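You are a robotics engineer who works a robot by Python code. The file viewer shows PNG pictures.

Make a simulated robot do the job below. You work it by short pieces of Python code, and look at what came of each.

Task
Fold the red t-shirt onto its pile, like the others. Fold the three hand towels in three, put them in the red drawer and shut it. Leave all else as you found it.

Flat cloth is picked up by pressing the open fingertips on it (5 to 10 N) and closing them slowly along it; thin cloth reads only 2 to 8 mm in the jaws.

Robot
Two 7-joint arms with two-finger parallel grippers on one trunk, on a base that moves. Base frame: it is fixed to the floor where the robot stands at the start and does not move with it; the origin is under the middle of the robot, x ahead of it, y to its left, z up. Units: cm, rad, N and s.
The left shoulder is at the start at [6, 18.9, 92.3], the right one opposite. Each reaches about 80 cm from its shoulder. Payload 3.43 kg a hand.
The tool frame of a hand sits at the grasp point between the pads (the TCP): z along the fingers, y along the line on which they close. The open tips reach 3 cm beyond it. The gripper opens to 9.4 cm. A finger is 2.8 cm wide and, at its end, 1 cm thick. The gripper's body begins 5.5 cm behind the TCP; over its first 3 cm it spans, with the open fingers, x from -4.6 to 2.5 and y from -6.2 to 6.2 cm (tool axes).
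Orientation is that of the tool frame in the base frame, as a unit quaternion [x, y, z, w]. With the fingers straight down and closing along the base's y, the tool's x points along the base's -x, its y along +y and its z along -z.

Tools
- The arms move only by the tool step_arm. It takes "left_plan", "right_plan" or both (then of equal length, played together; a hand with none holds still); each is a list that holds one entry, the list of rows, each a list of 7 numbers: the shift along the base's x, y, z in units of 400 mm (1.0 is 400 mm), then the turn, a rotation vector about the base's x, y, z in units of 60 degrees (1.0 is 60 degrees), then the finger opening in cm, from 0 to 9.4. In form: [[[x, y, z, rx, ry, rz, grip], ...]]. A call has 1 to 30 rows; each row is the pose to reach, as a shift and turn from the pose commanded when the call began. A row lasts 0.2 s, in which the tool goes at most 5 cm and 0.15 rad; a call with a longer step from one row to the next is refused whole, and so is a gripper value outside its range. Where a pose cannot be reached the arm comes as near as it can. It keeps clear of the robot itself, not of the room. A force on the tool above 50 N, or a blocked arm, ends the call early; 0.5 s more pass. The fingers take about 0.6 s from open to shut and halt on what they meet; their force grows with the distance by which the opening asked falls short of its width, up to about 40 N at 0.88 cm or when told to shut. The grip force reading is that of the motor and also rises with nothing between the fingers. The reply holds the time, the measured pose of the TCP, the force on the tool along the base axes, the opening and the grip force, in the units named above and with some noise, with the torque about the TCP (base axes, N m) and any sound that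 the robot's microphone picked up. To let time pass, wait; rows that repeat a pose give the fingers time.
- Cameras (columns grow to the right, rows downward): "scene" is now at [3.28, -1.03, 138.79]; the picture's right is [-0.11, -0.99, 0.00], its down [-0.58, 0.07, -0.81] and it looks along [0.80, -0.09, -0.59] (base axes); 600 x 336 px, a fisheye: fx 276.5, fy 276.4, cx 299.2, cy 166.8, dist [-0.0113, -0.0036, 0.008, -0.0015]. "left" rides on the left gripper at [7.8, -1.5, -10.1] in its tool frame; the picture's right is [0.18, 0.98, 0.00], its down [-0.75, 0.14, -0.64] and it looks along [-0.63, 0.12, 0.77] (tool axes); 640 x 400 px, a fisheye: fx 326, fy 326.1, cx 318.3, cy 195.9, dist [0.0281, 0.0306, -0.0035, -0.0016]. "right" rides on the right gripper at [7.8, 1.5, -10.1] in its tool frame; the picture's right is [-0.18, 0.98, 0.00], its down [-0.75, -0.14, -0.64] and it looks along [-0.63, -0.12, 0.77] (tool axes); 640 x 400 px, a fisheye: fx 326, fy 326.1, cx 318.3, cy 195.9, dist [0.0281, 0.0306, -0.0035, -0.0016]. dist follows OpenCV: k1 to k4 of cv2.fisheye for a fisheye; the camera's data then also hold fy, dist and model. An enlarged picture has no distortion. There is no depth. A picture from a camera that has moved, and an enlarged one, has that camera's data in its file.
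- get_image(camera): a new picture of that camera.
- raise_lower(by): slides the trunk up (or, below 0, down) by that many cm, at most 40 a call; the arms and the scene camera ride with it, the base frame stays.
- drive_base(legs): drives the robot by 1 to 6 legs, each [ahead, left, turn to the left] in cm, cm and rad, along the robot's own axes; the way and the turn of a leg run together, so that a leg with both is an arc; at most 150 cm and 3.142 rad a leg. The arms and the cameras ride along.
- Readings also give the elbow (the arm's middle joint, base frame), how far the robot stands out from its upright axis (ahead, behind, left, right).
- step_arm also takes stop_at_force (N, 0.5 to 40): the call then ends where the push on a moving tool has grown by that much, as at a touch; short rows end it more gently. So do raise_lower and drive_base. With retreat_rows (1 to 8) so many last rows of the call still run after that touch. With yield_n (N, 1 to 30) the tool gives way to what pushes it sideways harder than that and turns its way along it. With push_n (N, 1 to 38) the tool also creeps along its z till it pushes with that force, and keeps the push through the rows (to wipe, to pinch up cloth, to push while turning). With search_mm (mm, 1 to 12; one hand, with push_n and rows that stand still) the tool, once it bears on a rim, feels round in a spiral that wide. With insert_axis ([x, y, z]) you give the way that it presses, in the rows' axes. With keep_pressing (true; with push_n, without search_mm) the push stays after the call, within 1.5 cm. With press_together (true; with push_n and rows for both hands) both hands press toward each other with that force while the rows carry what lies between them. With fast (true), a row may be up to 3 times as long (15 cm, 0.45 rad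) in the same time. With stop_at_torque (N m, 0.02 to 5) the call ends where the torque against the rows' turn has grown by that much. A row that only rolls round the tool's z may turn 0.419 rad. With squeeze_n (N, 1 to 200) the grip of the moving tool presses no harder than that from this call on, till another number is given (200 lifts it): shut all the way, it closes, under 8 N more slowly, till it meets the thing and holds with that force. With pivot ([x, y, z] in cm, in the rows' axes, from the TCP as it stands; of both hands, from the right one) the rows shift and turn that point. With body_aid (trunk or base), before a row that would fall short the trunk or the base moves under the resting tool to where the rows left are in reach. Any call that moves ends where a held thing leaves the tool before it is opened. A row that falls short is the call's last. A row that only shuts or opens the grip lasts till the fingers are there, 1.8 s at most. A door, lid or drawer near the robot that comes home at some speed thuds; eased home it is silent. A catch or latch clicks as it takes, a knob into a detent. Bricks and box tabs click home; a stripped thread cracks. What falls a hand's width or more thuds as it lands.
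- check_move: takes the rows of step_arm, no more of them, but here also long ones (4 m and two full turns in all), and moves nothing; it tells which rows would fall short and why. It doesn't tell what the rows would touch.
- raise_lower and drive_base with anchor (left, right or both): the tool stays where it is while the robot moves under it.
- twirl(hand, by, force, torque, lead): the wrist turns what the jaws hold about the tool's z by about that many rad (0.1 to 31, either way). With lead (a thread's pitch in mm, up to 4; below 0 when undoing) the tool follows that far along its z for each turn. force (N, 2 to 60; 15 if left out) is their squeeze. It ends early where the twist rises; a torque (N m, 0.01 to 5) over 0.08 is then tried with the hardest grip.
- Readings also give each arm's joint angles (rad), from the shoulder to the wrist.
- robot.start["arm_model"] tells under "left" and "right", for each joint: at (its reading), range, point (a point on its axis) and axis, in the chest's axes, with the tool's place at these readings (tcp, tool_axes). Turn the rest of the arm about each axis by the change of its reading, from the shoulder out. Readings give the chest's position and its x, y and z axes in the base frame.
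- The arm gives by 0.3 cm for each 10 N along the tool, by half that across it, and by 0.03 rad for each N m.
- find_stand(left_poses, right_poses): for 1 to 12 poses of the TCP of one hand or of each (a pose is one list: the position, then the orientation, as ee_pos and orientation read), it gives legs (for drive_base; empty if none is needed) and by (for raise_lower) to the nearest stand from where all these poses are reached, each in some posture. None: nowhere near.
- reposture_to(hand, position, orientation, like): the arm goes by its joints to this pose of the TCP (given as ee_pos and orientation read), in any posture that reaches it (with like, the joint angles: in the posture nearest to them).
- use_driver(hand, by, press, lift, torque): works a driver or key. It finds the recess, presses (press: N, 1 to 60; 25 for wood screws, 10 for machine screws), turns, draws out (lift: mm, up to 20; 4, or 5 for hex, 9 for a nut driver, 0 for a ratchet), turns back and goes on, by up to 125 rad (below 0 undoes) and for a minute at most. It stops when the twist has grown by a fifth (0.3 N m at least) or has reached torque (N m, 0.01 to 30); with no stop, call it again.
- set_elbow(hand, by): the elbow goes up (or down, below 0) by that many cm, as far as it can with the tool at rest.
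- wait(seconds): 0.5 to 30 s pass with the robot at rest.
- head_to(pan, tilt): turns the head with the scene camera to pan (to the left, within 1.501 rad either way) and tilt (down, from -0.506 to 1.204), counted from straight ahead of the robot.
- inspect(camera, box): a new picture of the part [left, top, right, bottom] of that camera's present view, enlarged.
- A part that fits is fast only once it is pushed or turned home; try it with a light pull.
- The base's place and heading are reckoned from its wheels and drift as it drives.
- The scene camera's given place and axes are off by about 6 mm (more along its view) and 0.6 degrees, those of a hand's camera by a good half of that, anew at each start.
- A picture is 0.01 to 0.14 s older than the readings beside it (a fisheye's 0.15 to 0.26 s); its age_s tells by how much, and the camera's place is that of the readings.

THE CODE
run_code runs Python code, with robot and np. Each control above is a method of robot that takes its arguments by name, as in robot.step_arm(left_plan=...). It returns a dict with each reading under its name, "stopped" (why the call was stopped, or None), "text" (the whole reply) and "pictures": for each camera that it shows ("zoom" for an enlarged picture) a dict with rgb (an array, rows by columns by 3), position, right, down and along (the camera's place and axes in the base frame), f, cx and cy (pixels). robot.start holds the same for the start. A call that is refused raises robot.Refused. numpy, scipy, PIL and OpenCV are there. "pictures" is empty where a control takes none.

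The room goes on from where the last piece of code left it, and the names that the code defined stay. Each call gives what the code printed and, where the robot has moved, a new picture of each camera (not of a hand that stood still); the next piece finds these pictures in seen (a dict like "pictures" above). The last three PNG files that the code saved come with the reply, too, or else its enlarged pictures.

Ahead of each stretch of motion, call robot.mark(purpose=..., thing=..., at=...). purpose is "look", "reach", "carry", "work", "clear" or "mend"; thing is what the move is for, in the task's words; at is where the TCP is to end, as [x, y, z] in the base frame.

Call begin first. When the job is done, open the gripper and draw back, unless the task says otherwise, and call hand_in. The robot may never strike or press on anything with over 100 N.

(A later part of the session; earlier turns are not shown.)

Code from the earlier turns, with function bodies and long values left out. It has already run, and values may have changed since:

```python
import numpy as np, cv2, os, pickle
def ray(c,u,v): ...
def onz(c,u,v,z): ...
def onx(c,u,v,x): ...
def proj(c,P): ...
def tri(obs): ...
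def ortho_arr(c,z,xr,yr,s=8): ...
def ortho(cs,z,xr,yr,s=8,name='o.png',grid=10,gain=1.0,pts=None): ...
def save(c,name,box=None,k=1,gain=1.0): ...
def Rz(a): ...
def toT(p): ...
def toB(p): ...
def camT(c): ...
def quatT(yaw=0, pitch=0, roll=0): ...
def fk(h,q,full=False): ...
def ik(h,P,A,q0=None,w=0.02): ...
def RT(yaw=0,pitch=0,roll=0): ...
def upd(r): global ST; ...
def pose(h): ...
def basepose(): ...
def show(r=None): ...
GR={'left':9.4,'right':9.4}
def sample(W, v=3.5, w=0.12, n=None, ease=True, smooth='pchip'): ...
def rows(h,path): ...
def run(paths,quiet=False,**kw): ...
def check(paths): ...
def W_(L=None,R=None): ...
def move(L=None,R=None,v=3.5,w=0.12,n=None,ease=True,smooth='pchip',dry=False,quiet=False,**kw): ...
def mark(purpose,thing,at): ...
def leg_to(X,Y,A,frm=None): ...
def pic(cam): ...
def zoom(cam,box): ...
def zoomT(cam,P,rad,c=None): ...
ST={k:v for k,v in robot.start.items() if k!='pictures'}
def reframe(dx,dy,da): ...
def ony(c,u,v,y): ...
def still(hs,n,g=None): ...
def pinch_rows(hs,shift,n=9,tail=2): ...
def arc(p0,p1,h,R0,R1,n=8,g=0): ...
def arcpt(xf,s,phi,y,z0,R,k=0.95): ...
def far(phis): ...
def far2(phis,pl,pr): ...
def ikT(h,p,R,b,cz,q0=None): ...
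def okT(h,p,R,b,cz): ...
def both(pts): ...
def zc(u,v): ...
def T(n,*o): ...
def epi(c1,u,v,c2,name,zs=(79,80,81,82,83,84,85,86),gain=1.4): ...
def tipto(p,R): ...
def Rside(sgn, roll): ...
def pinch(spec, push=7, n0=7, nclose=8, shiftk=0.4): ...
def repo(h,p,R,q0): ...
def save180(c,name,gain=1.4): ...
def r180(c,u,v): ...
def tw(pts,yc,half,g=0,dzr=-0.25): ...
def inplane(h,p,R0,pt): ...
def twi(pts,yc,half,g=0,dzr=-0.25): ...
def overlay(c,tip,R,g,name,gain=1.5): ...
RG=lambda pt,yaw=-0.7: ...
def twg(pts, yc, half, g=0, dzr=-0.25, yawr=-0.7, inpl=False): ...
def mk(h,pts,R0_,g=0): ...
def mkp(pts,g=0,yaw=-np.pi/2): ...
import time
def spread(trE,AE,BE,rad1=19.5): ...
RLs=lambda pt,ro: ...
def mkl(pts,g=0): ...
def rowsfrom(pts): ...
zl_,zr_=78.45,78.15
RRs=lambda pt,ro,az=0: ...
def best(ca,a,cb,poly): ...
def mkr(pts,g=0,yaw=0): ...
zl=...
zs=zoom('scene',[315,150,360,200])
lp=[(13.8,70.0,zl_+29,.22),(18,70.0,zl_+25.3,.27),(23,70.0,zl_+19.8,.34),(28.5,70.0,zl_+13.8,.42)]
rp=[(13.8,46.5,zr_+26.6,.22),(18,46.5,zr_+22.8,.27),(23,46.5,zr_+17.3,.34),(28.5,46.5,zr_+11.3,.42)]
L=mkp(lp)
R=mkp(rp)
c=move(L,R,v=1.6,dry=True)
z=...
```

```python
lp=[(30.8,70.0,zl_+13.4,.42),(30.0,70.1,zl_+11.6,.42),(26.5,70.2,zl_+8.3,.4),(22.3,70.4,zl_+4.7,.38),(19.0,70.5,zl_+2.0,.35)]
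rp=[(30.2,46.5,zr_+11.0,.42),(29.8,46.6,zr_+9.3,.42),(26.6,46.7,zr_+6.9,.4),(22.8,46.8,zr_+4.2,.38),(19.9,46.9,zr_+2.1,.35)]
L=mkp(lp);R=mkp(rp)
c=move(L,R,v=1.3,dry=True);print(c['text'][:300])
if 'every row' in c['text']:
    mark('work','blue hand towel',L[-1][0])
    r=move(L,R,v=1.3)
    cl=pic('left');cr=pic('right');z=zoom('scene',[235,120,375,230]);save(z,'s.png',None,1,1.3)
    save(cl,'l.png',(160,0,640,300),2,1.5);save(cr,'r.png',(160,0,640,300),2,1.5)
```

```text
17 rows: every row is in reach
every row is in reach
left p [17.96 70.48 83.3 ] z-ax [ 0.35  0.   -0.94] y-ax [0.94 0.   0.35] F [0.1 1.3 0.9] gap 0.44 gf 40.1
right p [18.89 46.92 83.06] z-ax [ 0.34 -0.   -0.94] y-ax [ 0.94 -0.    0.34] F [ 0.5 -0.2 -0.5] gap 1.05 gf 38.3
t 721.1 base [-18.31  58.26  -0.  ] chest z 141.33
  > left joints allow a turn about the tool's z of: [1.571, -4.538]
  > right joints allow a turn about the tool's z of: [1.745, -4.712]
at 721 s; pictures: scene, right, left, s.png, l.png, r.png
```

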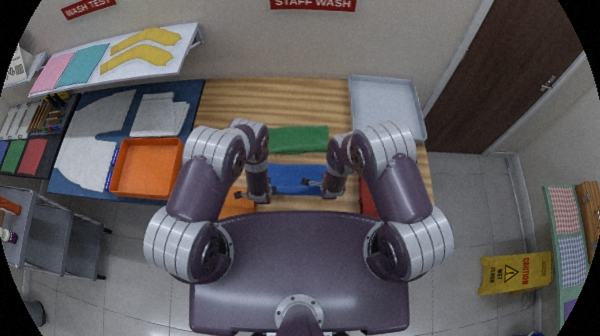

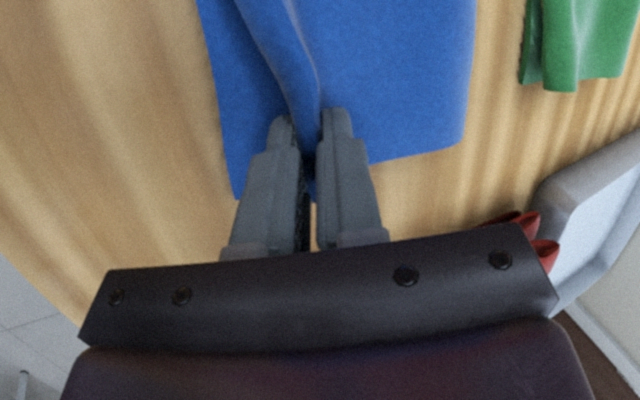

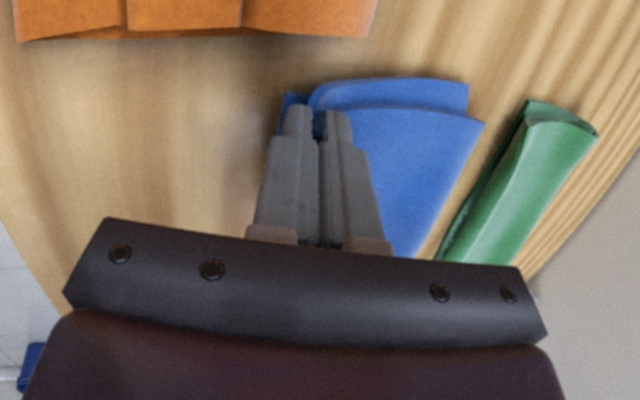

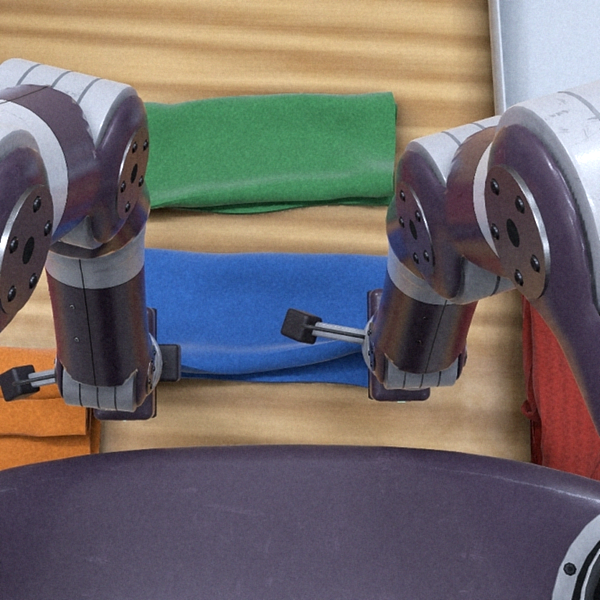

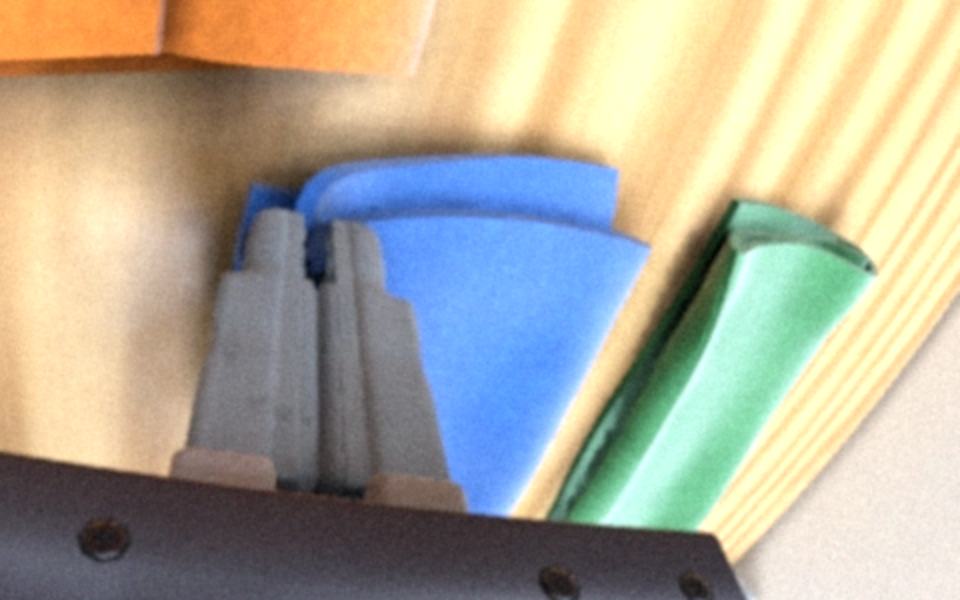

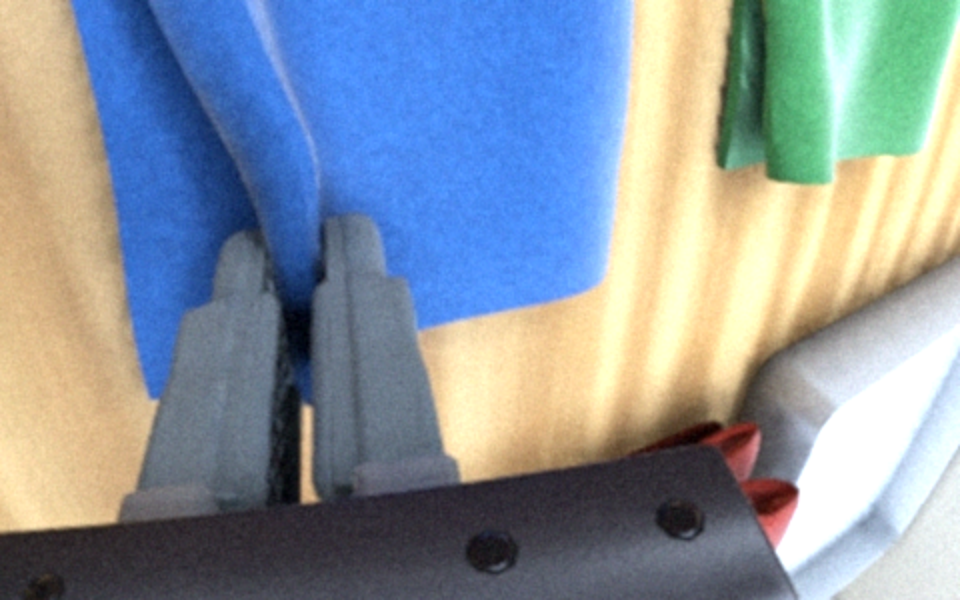

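```python
lp=[(18.5,70.6,80.6,.35,2.2),(17.2,70.6,82.6,.3,3.2),(16.4,70.6,87,.25,3.4),(17,71,94,0.2,3.4)]
rp=[(18.9,46.9,80.3,.35,2.6),(16.3,46.9,81.8,.3,3.5),(15.2,46.8,87,.25,4.2),(16,46,94,0.2,4.8)]
L=mkp(lp);R=mkp(rp)
c=move(L,R,v=1.8,dry=True);print(c['text'][:200])
mark('clear','blue hand towel',L[-1][0])
r=move(L,R,v=1.8)
cl=pic('left');cr=pic('right');z=zoom('scene',[235,120,375,230]);save(z,'s.png',None,1,1.3)
ortho([z],79.8,(8,52),(38,80),s=15,name='o.png',grid=5,gain=1.3)
ortho([cl],79.8,(8,52),(38,80),s=15,name='o2.png',grid=5,gain=1.4)
```

```text
12 rows: every row is in reach
every row is in reach
left p [16.44 71.04 96.98] z-ax [ 0.2  -0.   -0.98] y-ax [ 0.98 -0.    0.2 ] F [0.1 0.8 0.4] gap 3.25 gf 0.1
right p [15.36 46.02 96.92] z-ax [ 0.2   0.01 -0.98] y-ax [0.98 0.   0.2 ] F [ 0.3  0.  -0.7] gap 4.66 gf 0.1
t 723.9 base [-18.31  58.26  -0.  ] chest z 141.31
  > left joints allow a turn about the tool's z of: [1.571, -4.887]
  > right joints allow a turn about the tool's z of: [1.571, -4.712]
at 724 s; pictures: scene, right, left, s.png, o.png, o2.png
```

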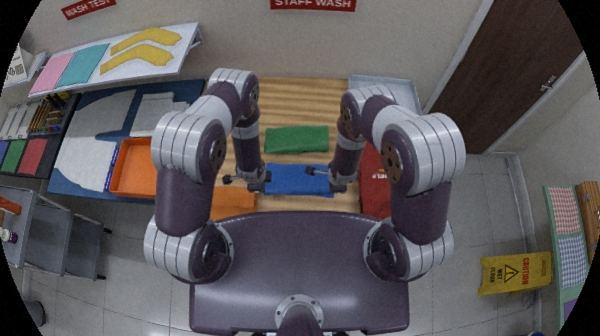

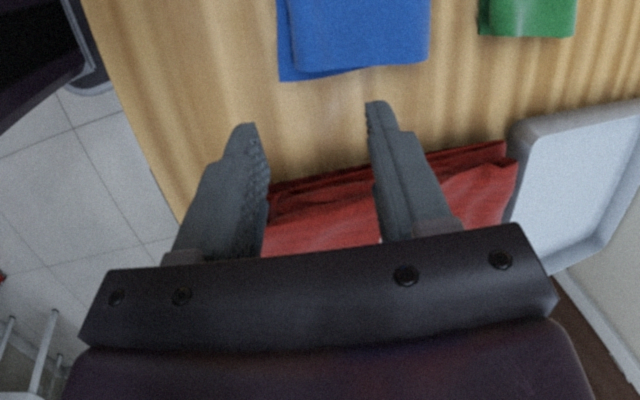

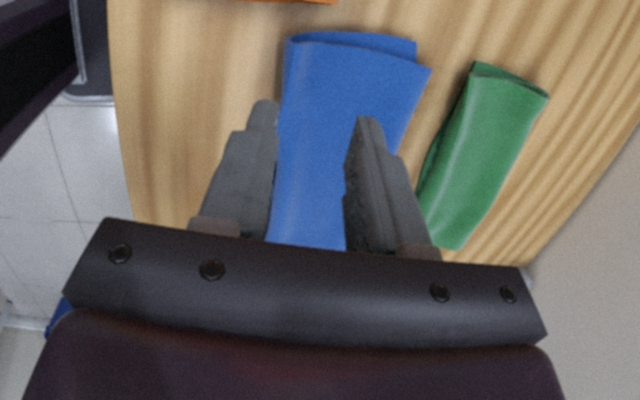

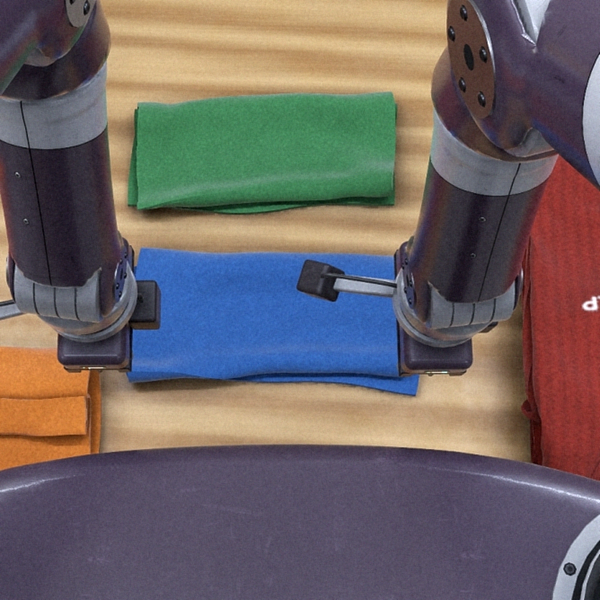

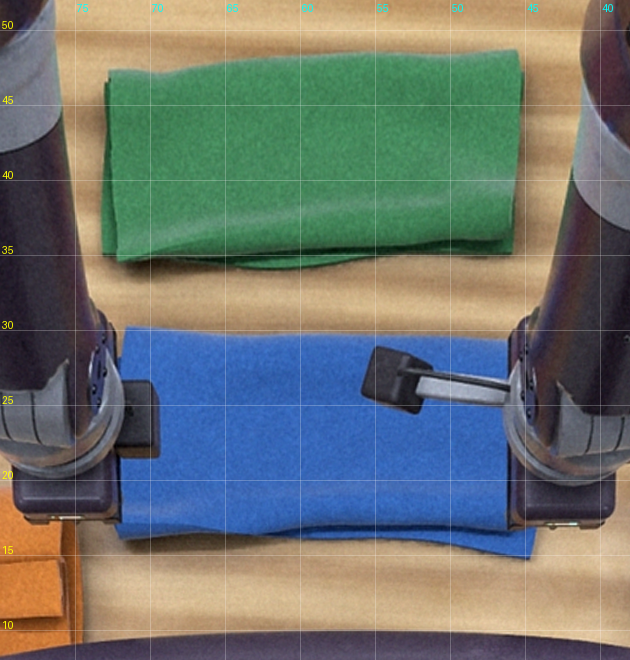

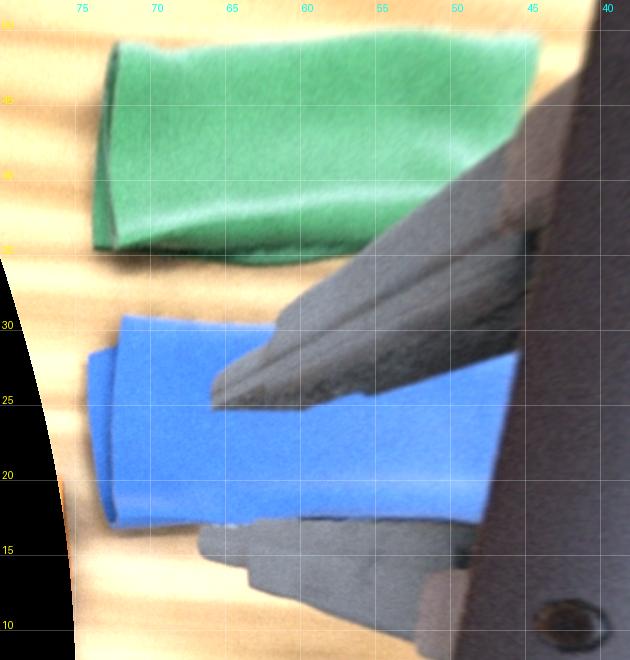

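```python
print(ST['stands out']);print(leg_to(-22,72,-np.pi/2))
cs=pic('scene')
ortho([cs],0,(-110,60),(-60,190),s=3.5,name='o.png',grid=20,gain=1.3)
save(cs,'s.png',None,2,1.2)
```

```text
[40.0, 26.0, 27.0, 27.0]
[-13.697700361974155, 7.855551799414567, -1.5667963267948966]
at 724 s; pictures: o.png, s.png
```

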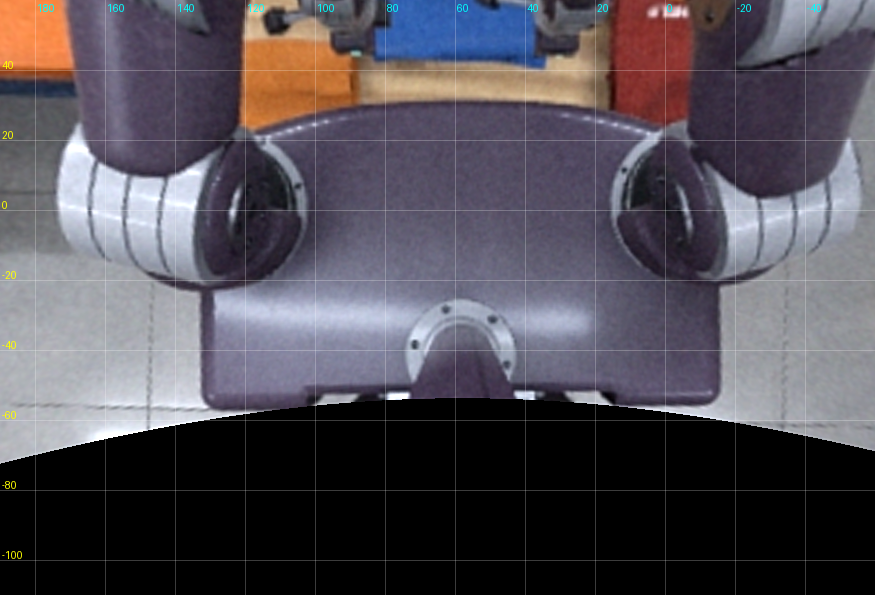

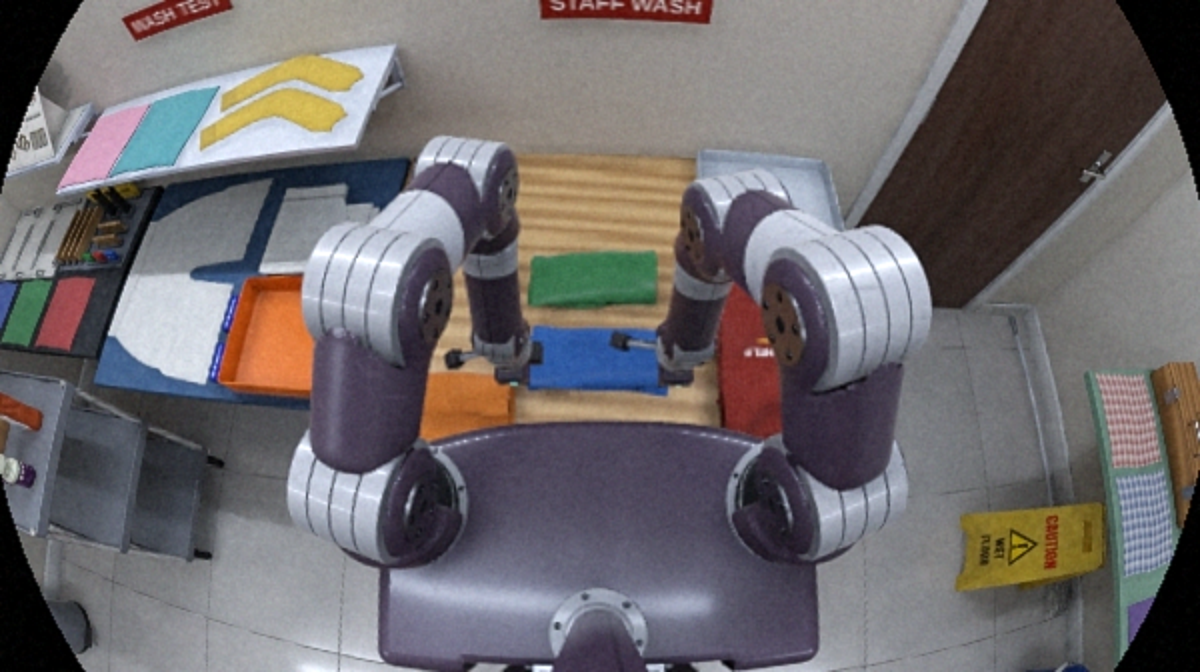

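```python
mark('reach','red drawer',[-4,29,75])
r=robot.drive_base(legs=[leg_to(-23,70,-np.pi/2)]);upd(r);show(r)
cs=pic('scene');cl=pic('left');cr=pic('right')
z=zoom('scene',[200,110,340,230]);save(z,'s.png',None,1,1.5)
```

```text
left p [-9.98 35.32 96.96] z-ax [-0.   -0.2  -0.98] y-ax [ 0.   -0.98  0.2 ] F [ 1.  -0.1  0.6] gap 3.25 gf 0.0
right p [-35.02  36.22  96.93] z-ax [ 0.01 -0.2  -0.98] y-ax [ 0.01 -0.98  0.2 ] F [ 0.  -0.5 -0.8] gap 4.66 gf 0.0
t 727.9 base [-23.08  69.65  -1.57] chest z 141.32
at 728 s; pictures: scene, right, left, s.png
```

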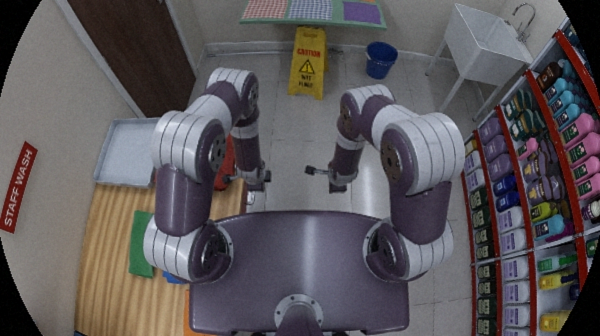

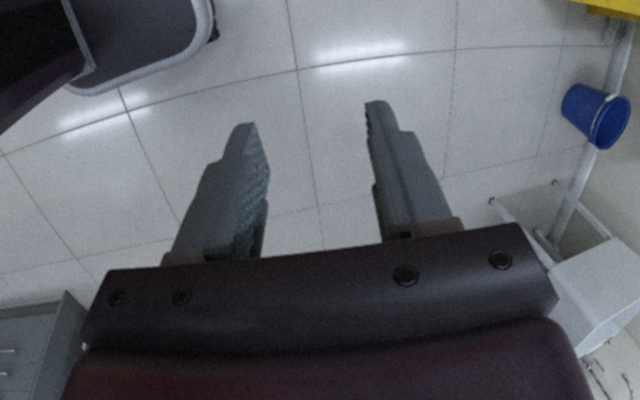

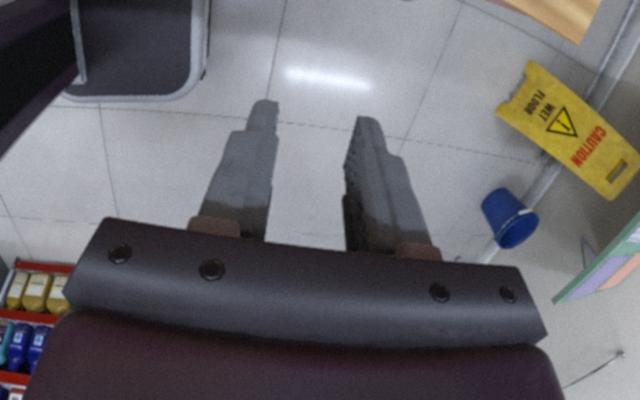

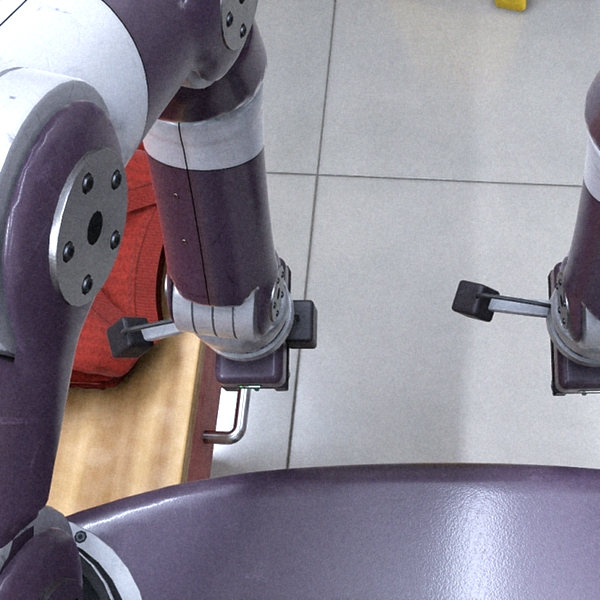

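```python
pl,Ml=pose('left')
HR=RT(-np.pi/2,0.42)
L=[(pl+np.array([8,3,9]),Ml,3.4),(pl+np.array([15,4,17]),Ml,3.4)]
Rm=RT(-2.3,0.2)
R=[(tipto([-24,32,96],Rm),Rm,3.4),(tipto([-9,30,97],HR),HR,2.4)]
c=move(L,R,v=3,w=0.14,dry=True);print(c['text'][:400])
if 'every row' in c['text']:
    mark('reach','red drawer',[-4,29,75])
    r=move(L,R,v=3,w=0.14)
    cs=pic('scene');cr=pic('right')
    z=zoom('scene',[215,140,295,220]);save(z,'s.png',None,1,1.5);save(cr,'r.png',(160,0,560,250),2,1.5)
```

```text
14 rows: every row is in reach
every row is in reach
left p [  5.    39.3  113.95] z-ax [ 0.   -0.2  -0.98] y-ax [ 0.   -0.98  0.2 ] F [ 0.9 -0.2  0.5] gap 3.25 gf 0.0
right p [-10.26  29.92  99.68] z-ax [ 0.41  0.   -0.91] y-ax [ 0.91 -0.    0.41] F [-0.2 -0.3 -0.3] gap 2.56 gf 0.1
t 731.9 base [-23.09  69.64  -1.57] chest z 141.34
  > left joints allow a turn about the tool's z of: [3.665, -4.712]
  > right joints allow a turn about the tool's z of: [0.873, -6.109]
at 732 s; pictures: scene, right, left, s.png, r.png
```

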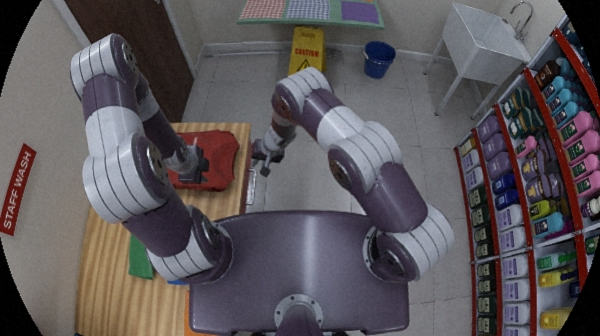

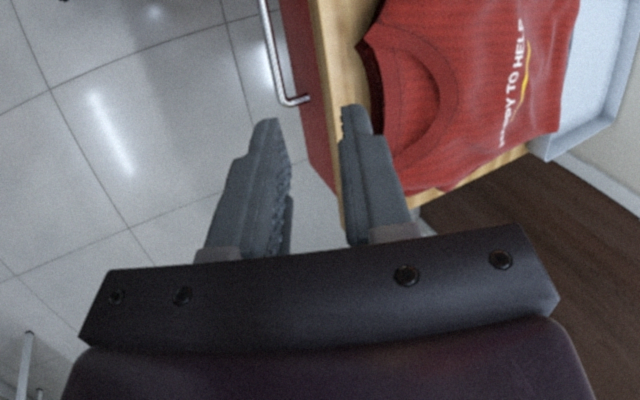

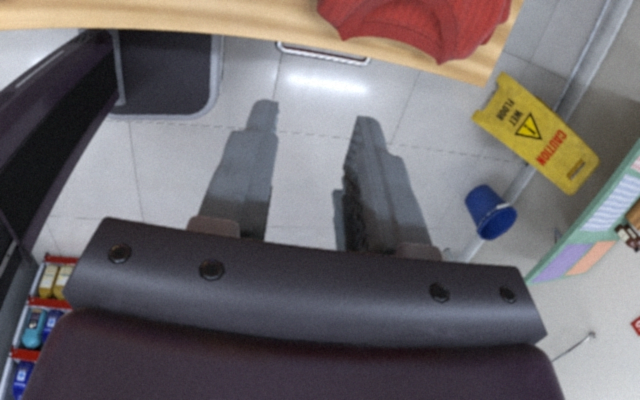

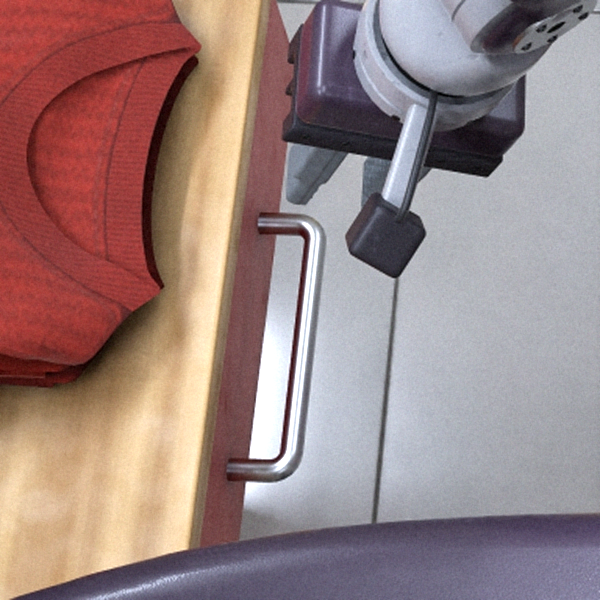

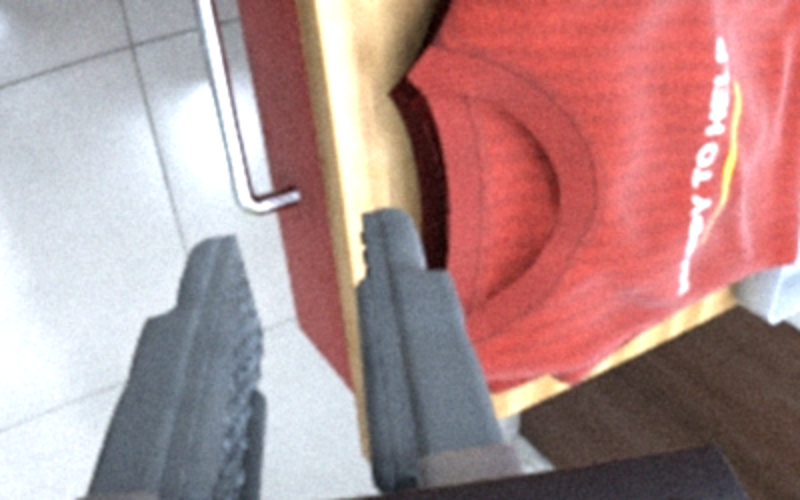

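```python
cl=pic('left');zr1=zoom('right',[240,40,340,140]);zl1=zoom('left',[260,20,390,90]);zs1=z
save(zr1,'a.png',None,1,1.3);save(zl1,'b.png',None,1,1.3)
r=robot.raise_lower(by=-16);upd(r);show(r)
cr=pic('right');save(cr,'r.png',(200,0,560,250),2,1.5)
```

```text
left p [ 4.99 39.25 98.04] z-ax [ 0.   -0.2  -0.98] y-ax [ 0.   -0.98  0.2 ] F [1.  0.  0.5] gap 3.25 gf 0.2
right p [-10.33  30.01  83.77] z-ax [ 0.41  0.   -0.91] y-ax [ 0.91 -0.    0.41] F [ 0.1 -0.6 -1. ] gap 2.56 gf 0.0
t 734.4 base [-23.09  69.64  -1.57] chest z 125.6
at 734 s; pictures: scene, right, left, a.png, b.png, r.png
```

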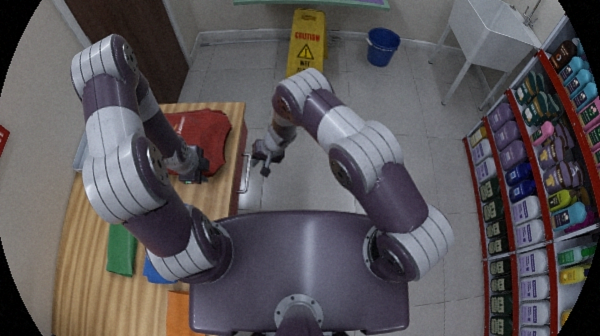

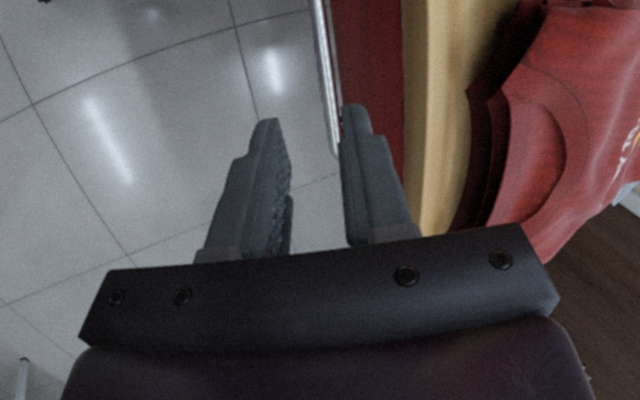

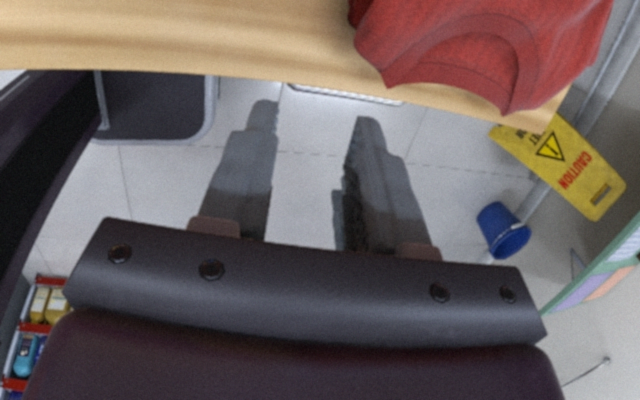

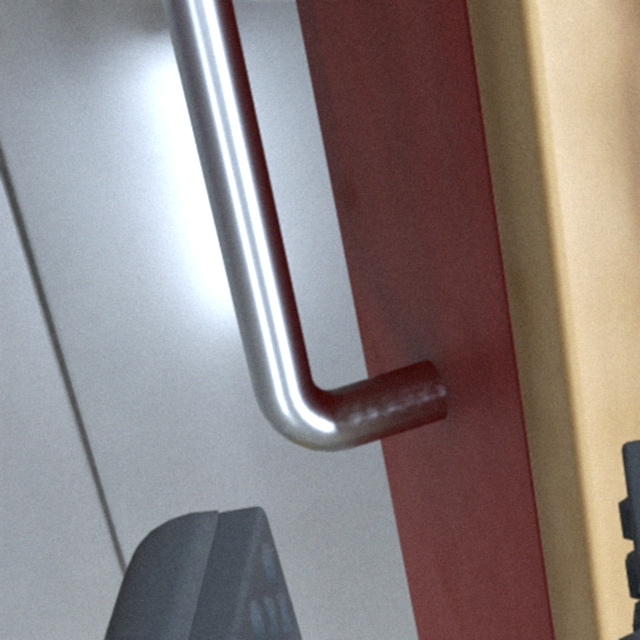

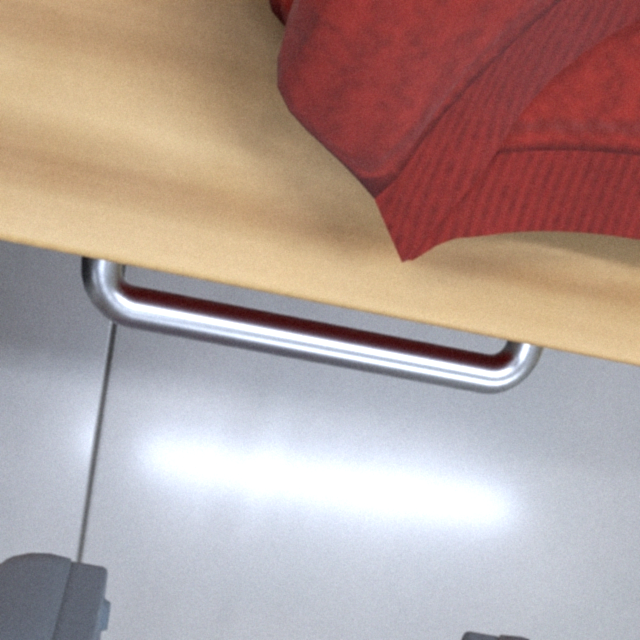

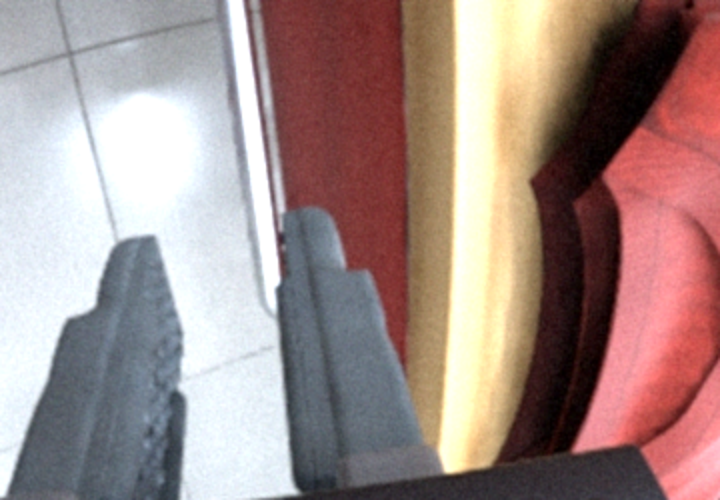

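```python
def xzline(c,u,v):
    d=np.array(ray(c,u,v)).ravel()[-3:];o=np.array(c['position']);return o[[0,2]],d[[0,2]]
def isect(a,b):
    t=np.linalg.solve(np.array([a[1],-b[1]]).T,b[0]-a[0]);return np.round(a[0]+t[0]*a[1],2)
print('r1-r2',isect(xzline(zr1,200,0),xzline(cr,329,85)),isect(xzline(zr1,283,380),xzline(cr,335,140)))
print('r1-l',isect(xzline(zr1,240,190),xzline(zl1,400,357)),'r2-l',isect(xzline(cr,325,50),xzline(zl1,300,340)))
print('far corner',T('c',(zr1,297,420),(zl1,512,372)),'near',T('c',(zs1,288,468),(zl1,108,300)))
print('table edge r1-r2',isect(xzline(zr1,548,200),xzline(cr,200+455/2,50)),'r2-l',isect(xzline(cr,200+455/2,50),xzline(zl1,320,302)))
print('front top r1-r2',isect(xzline(zr1,493,200),xzline(cr,200+405/2,50)))
print('front bottom r1-r2',isect(xzline(zr1,335,200),xzline(cr,200+272/2,50)))
for zz in (71,72,73): print(zz,onz(zr1,440,390,zz),onz(zr1,283,380,zz))
```

```text
r1-r2 [-3.59 69.66] [-4.03 69.77]
r1-l [-3.27 67.31] r2-l [-2.86 68.42]
c [-3.27 19.68 67.01] [0.57, 0.57]
c [-2.28 35.78 68.68] [0.26, 0.26]
far corner [-3.27 19.68 67.01] near [-2.28 35.78 68.68]
table edge r1-r2 [-0.55 78.55] r2-l [ 0.76 76.99]
front top r1-r2 [-0.69 76.21]
front bottom r1-r2 [-0.82 66.04]
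71 [-0.85 21.46 71.  ] [-4.31 22.89 71.  ]
72 [-1.17 21.88 72.  ] [-4.54 23.27 72.  ]
73 [-1.48 22.3  73.  ] [-4.77 23.65 73.  ]
at 734 s; pictures: none, as the robot has not moved
```

```python
HR=RT(-np.pi/2,0.55);bar=np.array([-4.0,28.4,70.3])
R=[(tipto(bar-2.6*HR[:,2],HR),HR,2.7)]
c=move(None,R+[(tipto(bar+1.6*HR[:,2],HR),HR,2.7)],v=2,dry=True);print(c['text'][:300])
mark('reach','red drawer',tipto(bar+1.6*HR[:,2],HR))
cr2=cr
r=move(None,R,v=2)
cr=pic('right');zr=zoom('right',[240,0,420,200]);save(zr,'r.png',None,1,1.5)
print(proj(zr,np.array([[-4.0,y,70.3] for y in (24,28.4,33)])))
```

```text
9 rows: every row is in reach
every row is in reach
left p [ 4.97 39.3  97.97] z-ax [ 0.   -0.2  -0.98] y-ax [ 0.   -0.98  0.2 ] F [0.9 0.  0.7] gap 3.25 gf 0.0
right p [-6.9  28.43 75.03] z-ax [ 0.52 -0.   -0.85] y-ax [0.85 0.   0.52] F [ 0.2 -0.4 -0.5] gap 2.56 gf 0.0
t 736.2 base [-23.09  69.64  -1.57] chest z 125.6
  > right joints allow a turn about the tool's z of: [0.698, -5.934]
[[321.76 596.91]
 [285.85 415.91]
 [233.19 150.44]]
at 736 s; pictures: scene, right, r.png
```

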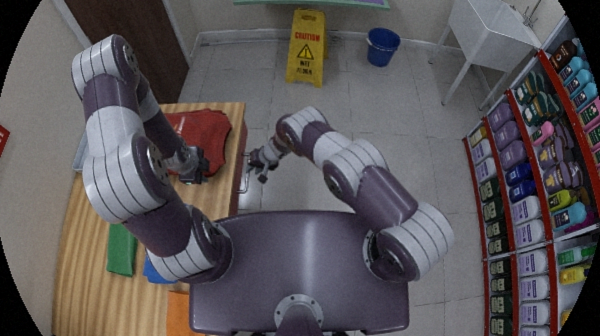

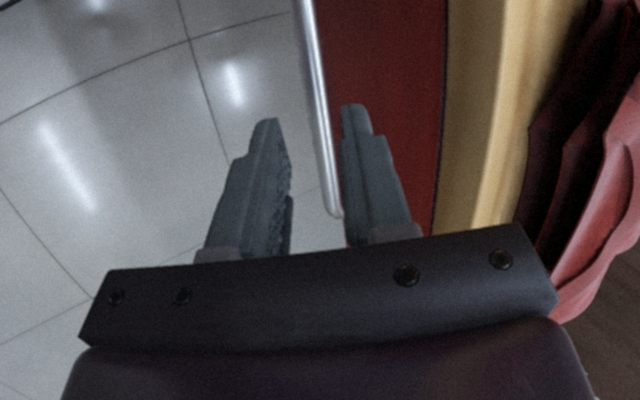

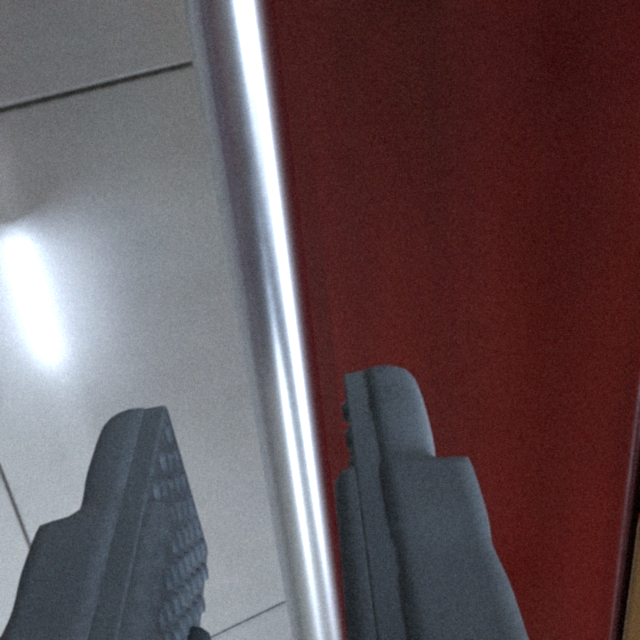

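```python
import inspect as _i
print(ST.keys() if hasattr(ST,'keys') else ST)
print(pose('right')); print(pose('left')); print(basepose())
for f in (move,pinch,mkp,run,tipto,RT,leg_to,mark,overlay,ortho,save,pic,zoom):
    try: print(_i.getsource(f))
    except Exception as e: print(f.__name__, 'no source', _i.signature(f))
print(HR,bar)
```

```text
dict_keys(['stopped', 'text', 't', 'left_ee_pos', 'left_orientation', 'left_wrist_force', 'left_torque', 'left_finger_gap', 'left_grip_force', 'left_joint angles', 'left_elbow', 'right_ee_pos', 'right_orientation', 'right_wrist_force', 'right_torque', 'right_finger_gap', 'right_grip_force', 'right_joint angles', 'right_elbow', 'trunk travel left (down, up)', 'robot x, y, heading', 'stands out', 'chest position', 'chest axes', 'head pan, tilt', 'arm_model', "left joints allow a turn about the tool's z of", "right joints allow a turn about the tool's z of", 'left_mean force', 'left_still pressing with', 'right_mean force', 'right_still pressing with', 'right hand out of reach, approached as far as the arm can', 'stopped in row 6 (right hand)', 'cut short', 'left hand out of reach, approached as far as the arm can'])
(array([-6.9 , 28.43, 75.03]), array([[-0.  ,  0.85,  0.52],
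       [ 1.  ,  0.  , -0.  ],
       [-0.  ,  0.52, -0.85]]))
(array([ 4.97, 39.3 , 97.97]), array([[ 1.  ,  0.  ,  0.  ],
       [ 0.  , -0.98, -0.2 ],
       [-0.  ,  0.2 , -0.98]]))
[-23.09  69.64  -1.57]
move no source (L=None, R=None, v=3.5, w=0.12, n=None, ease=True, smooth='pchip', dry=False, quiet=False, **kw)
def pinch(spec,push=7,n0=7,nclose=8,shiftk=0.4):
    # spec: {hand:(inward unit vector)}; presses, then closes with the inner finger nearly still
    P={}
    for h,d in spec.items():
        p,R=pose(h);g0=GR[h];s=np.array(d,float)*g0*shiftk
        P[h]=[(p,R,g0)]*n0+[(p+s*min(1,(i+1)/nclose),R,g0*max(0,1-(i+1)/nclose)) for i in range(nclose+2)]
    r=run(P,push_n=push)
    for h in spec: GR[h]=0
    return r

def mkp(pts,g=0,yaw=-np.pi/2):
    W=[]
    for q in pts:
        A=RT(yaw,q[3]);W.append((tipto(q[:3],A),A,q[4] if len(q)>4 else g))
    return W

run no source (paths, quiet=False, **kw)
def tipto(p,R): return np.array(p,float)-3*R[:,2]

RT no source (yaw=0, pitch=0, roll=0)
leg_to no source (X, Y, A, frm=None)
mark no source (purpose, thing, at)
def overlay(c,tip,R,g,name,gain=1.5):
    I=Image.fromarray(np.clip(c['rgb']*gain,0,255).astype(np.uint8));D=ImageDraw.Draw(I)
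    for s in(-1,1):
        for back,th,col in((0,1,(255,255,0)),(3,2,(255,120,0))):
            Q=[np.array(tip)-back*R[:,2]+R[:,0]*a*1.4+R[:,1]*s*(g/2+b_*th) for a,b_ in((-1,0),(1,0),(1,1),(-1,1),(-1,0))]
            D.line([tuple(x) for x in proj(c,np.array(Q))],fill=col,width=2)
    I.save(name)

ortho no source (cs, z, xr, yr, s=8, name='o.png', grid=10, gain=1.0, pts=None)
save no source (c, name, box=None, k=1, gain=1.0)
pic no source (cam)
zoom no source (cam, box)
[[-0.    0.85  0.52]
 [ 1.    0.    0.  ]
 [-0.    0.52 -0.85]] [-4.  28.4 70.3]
at 736 s; pictures: none, as the robot has not moved
```

```python
cr=pic('right');cs=pic('scene');cl=pic('left')
bar2=np.array([-3.9,28.4,70.45])
overlay(cr,bar2+1.6*HR[:,2],HR,2.7,'a.png')
save(cs,'b.png',k=2,gain=1.3)
print(ST['right_finger_gap'],ST['right_wrist_force'],ST['right_joint angles'],ST['right_elbow'],ST['chest position'])
```

```text
2.56 [0.2, -0.4, -0.5] [-0.597, 1.689, 0.096, 1.019, -1.576, -0.443, 2.251] [51.91, 17.39, 116.99] [60.91, 47.18, 125.6]
at 736 s; pictures: a.png, b.png
```

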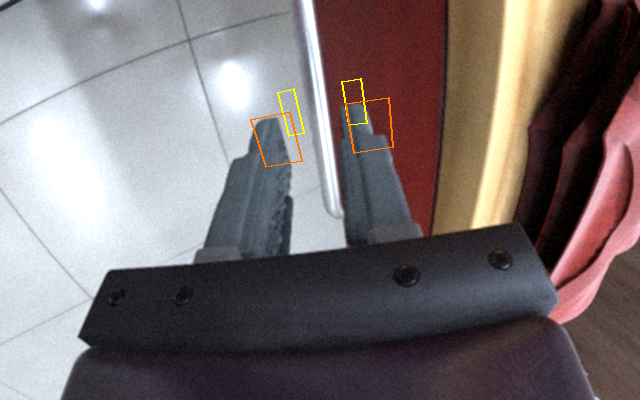

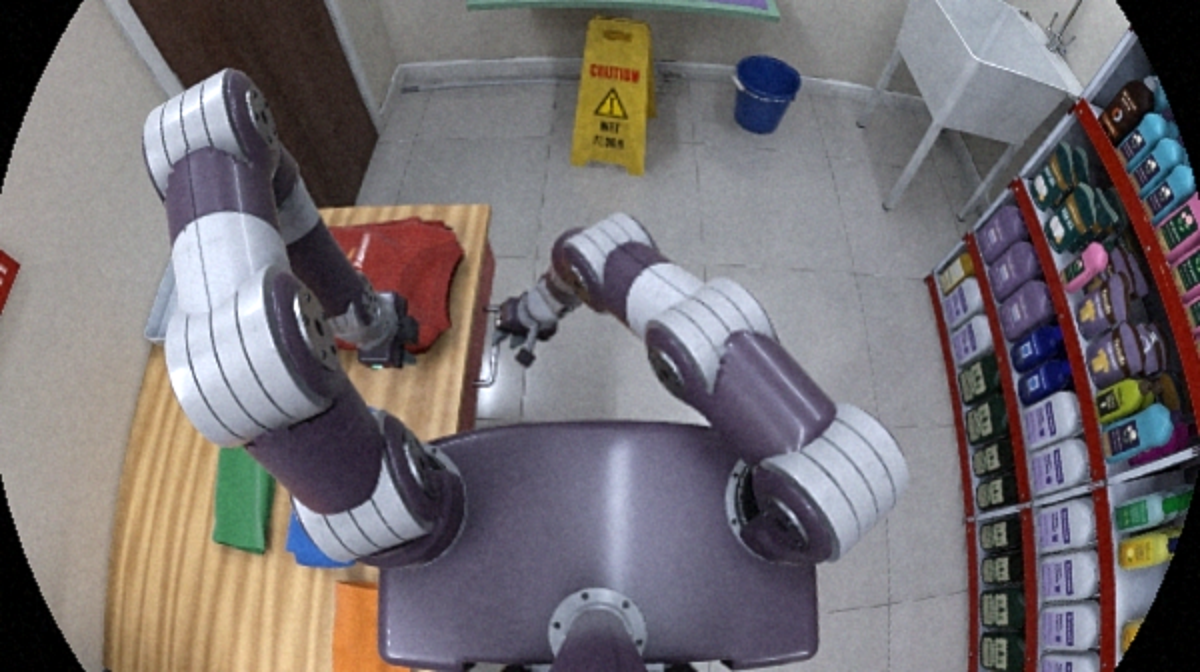

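```python
bar2=np.array([-3.95,28.4,70.45])
pg=tipto(bar2+1.6*HR[:,2],HR)
mark('reach','red drawer handle',pg)
r=move(R=[(pg,HR,2.7)],v=1.5,stop_at_force=8)
print(r['stopped'],pose('right')[0],r['right_wrist_force'])
```

```text
STOPPED: stopped in row 5 (right hand): the arm was blocked (arm near the robot's body); the commanded pose is now the measured one
left p [ 4.96 39.29 97.95] z-ax [ 0.   -0.2  -0.98] y-ax [ 0.   -0.98  0.2 ] F [0.9 0.  0.8] gap 3.25 gf 0.1
right p [-5.02 28.37 72.03] z-ax [ 0.53  0.   -0.85] y-ax [0.85 0.   0.53] F [-0.2 -0.3 -0.6] gap 2.56 gf 0.1
t 738.5 base [-23.09  69.64  -1.57] chest z 125.6
  > right joints allow a turn about the tool's z of: [0.0, -5.934]
  > stops so far: 1
  > stopped in row 5 (right hand): the arm was blocked (arm near the robot's body); the commanded pose is now the measured one
stopped in row 5 (right hand): the arm was blocked (arm near the robot's body); the commanded pose is now the measured one [-5.02 28.37 72.03] [-0.2, -0.3, -0.6]
at 738 s; pictures: scene, right
```

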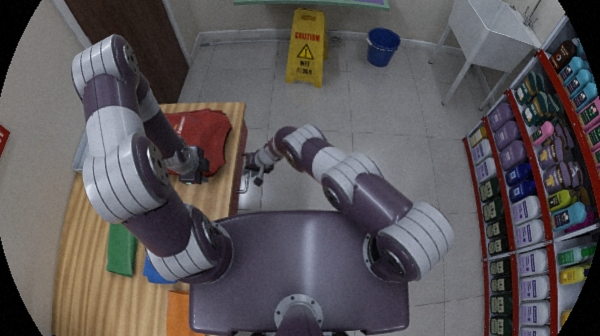

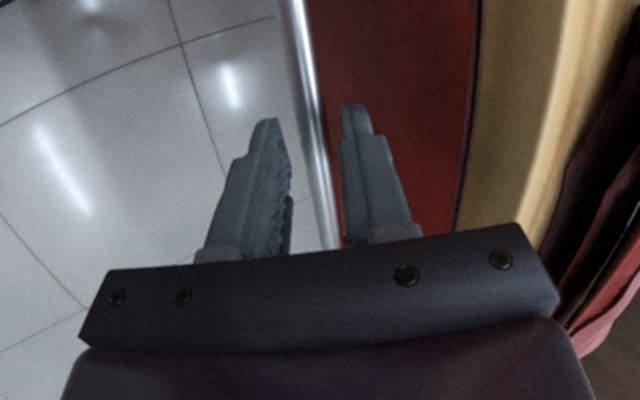

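```python
print(ST['right_joint angles'],ST['right_elbow'])
am=robot.start['arm_model']['right']
for k in am:
    print(k, am[k] if k!='joints' else [(j['range']) for j in am[k]])
p,R=pose('right')
for d in (10,20,30,38):
    c=move(R=[(p+np.array([-d,0,0]),HR,2.7)],dry=True);print(d,c['text'][:300])
```

```text
[-0.628, 1.902, -0.038, 0.838, -1.758, -0.447, 2.487] [52.2, 19.01, 112.59]
at [-0.10402, -0.16092, 0.2227, 2.20208, 0.00663, 0.87982, 0.09826]
range [[-2.25147, 2.25147], [-0.31416, 2.70526], [-0.45379, 1.65806], [0.03491, 2.56563], [-2.86234, 2.86234], [-2.00713, 0.95993], [-3.00197, 3.00197]]
point [[5.94, -18.87, -9.95], [5.93, -18.87, 0.05], [3.39, -19.13, 15.72], [7.79, -18.67, 31.35], [16.62, -17.75, 28.5], [30.7, -16.28, 16.76], [30.69, -16.25, 9.76]]
axis [[0.0008, -0.0001, -1.0], [-0.1038, 0.9946, -0.0002], [-0.1038, 0.9946, -0.0002], [-0.1038, 0.9946, -0.0002], [0.7656, 0.0798, -0.6383], [-0.0996, 0.995, 0.0049], [-0.0018, 0.0048, -1.0]]
slides [False, False, False, False, False, False, False]
tcp [30.67, -16.18, -3.74]
tool_axes [[-1.0, -0.0016, 0.0018], [-0.0016, 1.0, 0.0048], [-0.0018, 0.0048, -1.0]]
5 rows: every row is in reach
10 every row is in reach
8 rows: every row is in reach
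20 every row is in reach
11 rows: every row is in reach
30 every row is in reach
13 rows: every row is in reach
38 every row is in reach
at 738 s; pictures: scene
```

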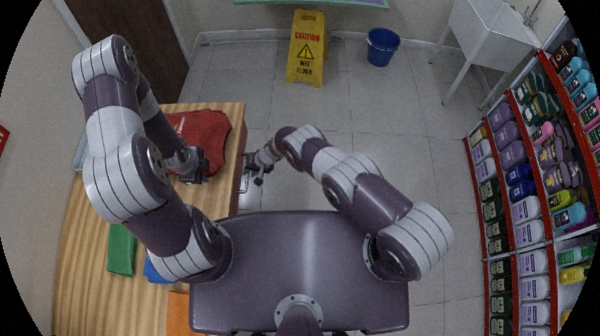

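```python
p,R=pose('right')
mark('reach','red drawer handle',p)
r=run({'right':[(p,R,0)]*3})
GR['right']=0
print(r['right_finger_gap'],r['right_grip_force'],r['right_wrist_force'])
```

```text
STOPPED: stopped in row 3 (right hand): the held thing left the tool; the commanded pose is now the measured one
left p [ 4.96 39.28 97.96] z-ax [ 0.   -0.2  -0.98] y-ax [ 0.   -0.98  0.2 ] F [ 0.8 -0.1  0.8] gap 3.25 gf 0.0
right p [-5.25 28.23 72.46] z-ax [ 0.53 -0.   -0.85] y-ax [0.85 0.   0.53] F [-3.1  2.9  4.2] gap 0.0 gf 30.9
t 739.9 base [-23.08  69.64  -1.57] chest z 125.59
  > right joints allow a turn about the tool's z of: [0.524, -5.934]
  > stops so far: 1
  > stopped in row 3 (right hand): the held thing left the tool; the commanded pose is now the measured one
0.0 30.9 [-3.1, 2.9, 4.2]
at 740 s; pictures: scene, right
```

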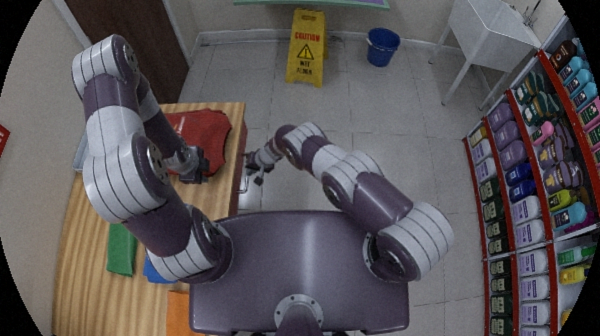

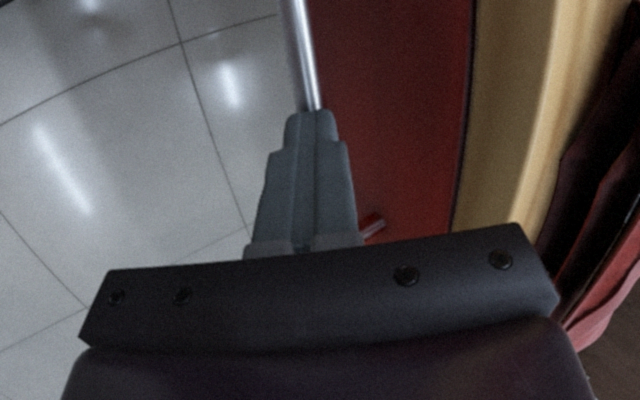

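```python
p,R=pose('right')
barc=p+3.5*R[:,2];print(barc)
pg=p+2.05*R[:,2]
mark('mend','red drawer handle',pg)
r=run({'right':[(p,R,2.3)]*2});GR['right']=2.3
r=robot.raise_lower(by=-9,anchor='both');upd(r);show(r)
print(ST['right_joint angles'],ST['right_elbow'])
c=move(R=[(pg,HR,2.3)],v=1.0,dry=True);print(c['text'][:200])
cr2=pic('right');overlay(cr2,pg+3*HR[:,2],HR,2.3,'a.png')
```

```text
[-3.41 28.22 69.48]
left p [ 4.96 39.29 97.97] z-ax [ 0.   -0.2  -0.98] y-ax [ 0.   -0.98  0.2 ] F [ 1.  -0.1  0.7] gap 3.25 gf 0.1
right p [-5.28 28.21 72.45] z-ax [ 0.53  0.   -0.85] y-ax [ 0.85 -0.    0.53] F [ 0.3 -0.2 -0.9] gap 2.31 gf 0.2
t 741.1 base [-23.09  69.64  -1.57] chest z 125.6
  > right joints allow a turn about the tool's z of: [0.524, -5.934]
  > stops so far: 1
left p [ 4.98 39.31 98.07] z-ax [-0.   -0.2  -0.98] y-ax [ 0.   -0.98  0.2 ] F [0.9 0.  0.7] gap 3.25 gf 0.0
right p [-5.22 28.22 72.58] z-ax [ 0.52 -0.   -0.85] y-ax [0.85 0.   0.52] F [ 0.3  0.2 -0.5] gap 2.31 gf 0.1
t 744.0 base [-23.09  69.64  -1.57] chest z 121.76
  > right hand out of reach, approached as far as the arm can: row 1
  > stops so far: 1
[-0.623, 1.737, -0.07, 1.119, -1.585, -0.438, 2.293] [52.81, 17.08, 114.32]
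5 rows: every row is in reach
every row is in reach
at 744 s; pictures: scene, right, a.png
```

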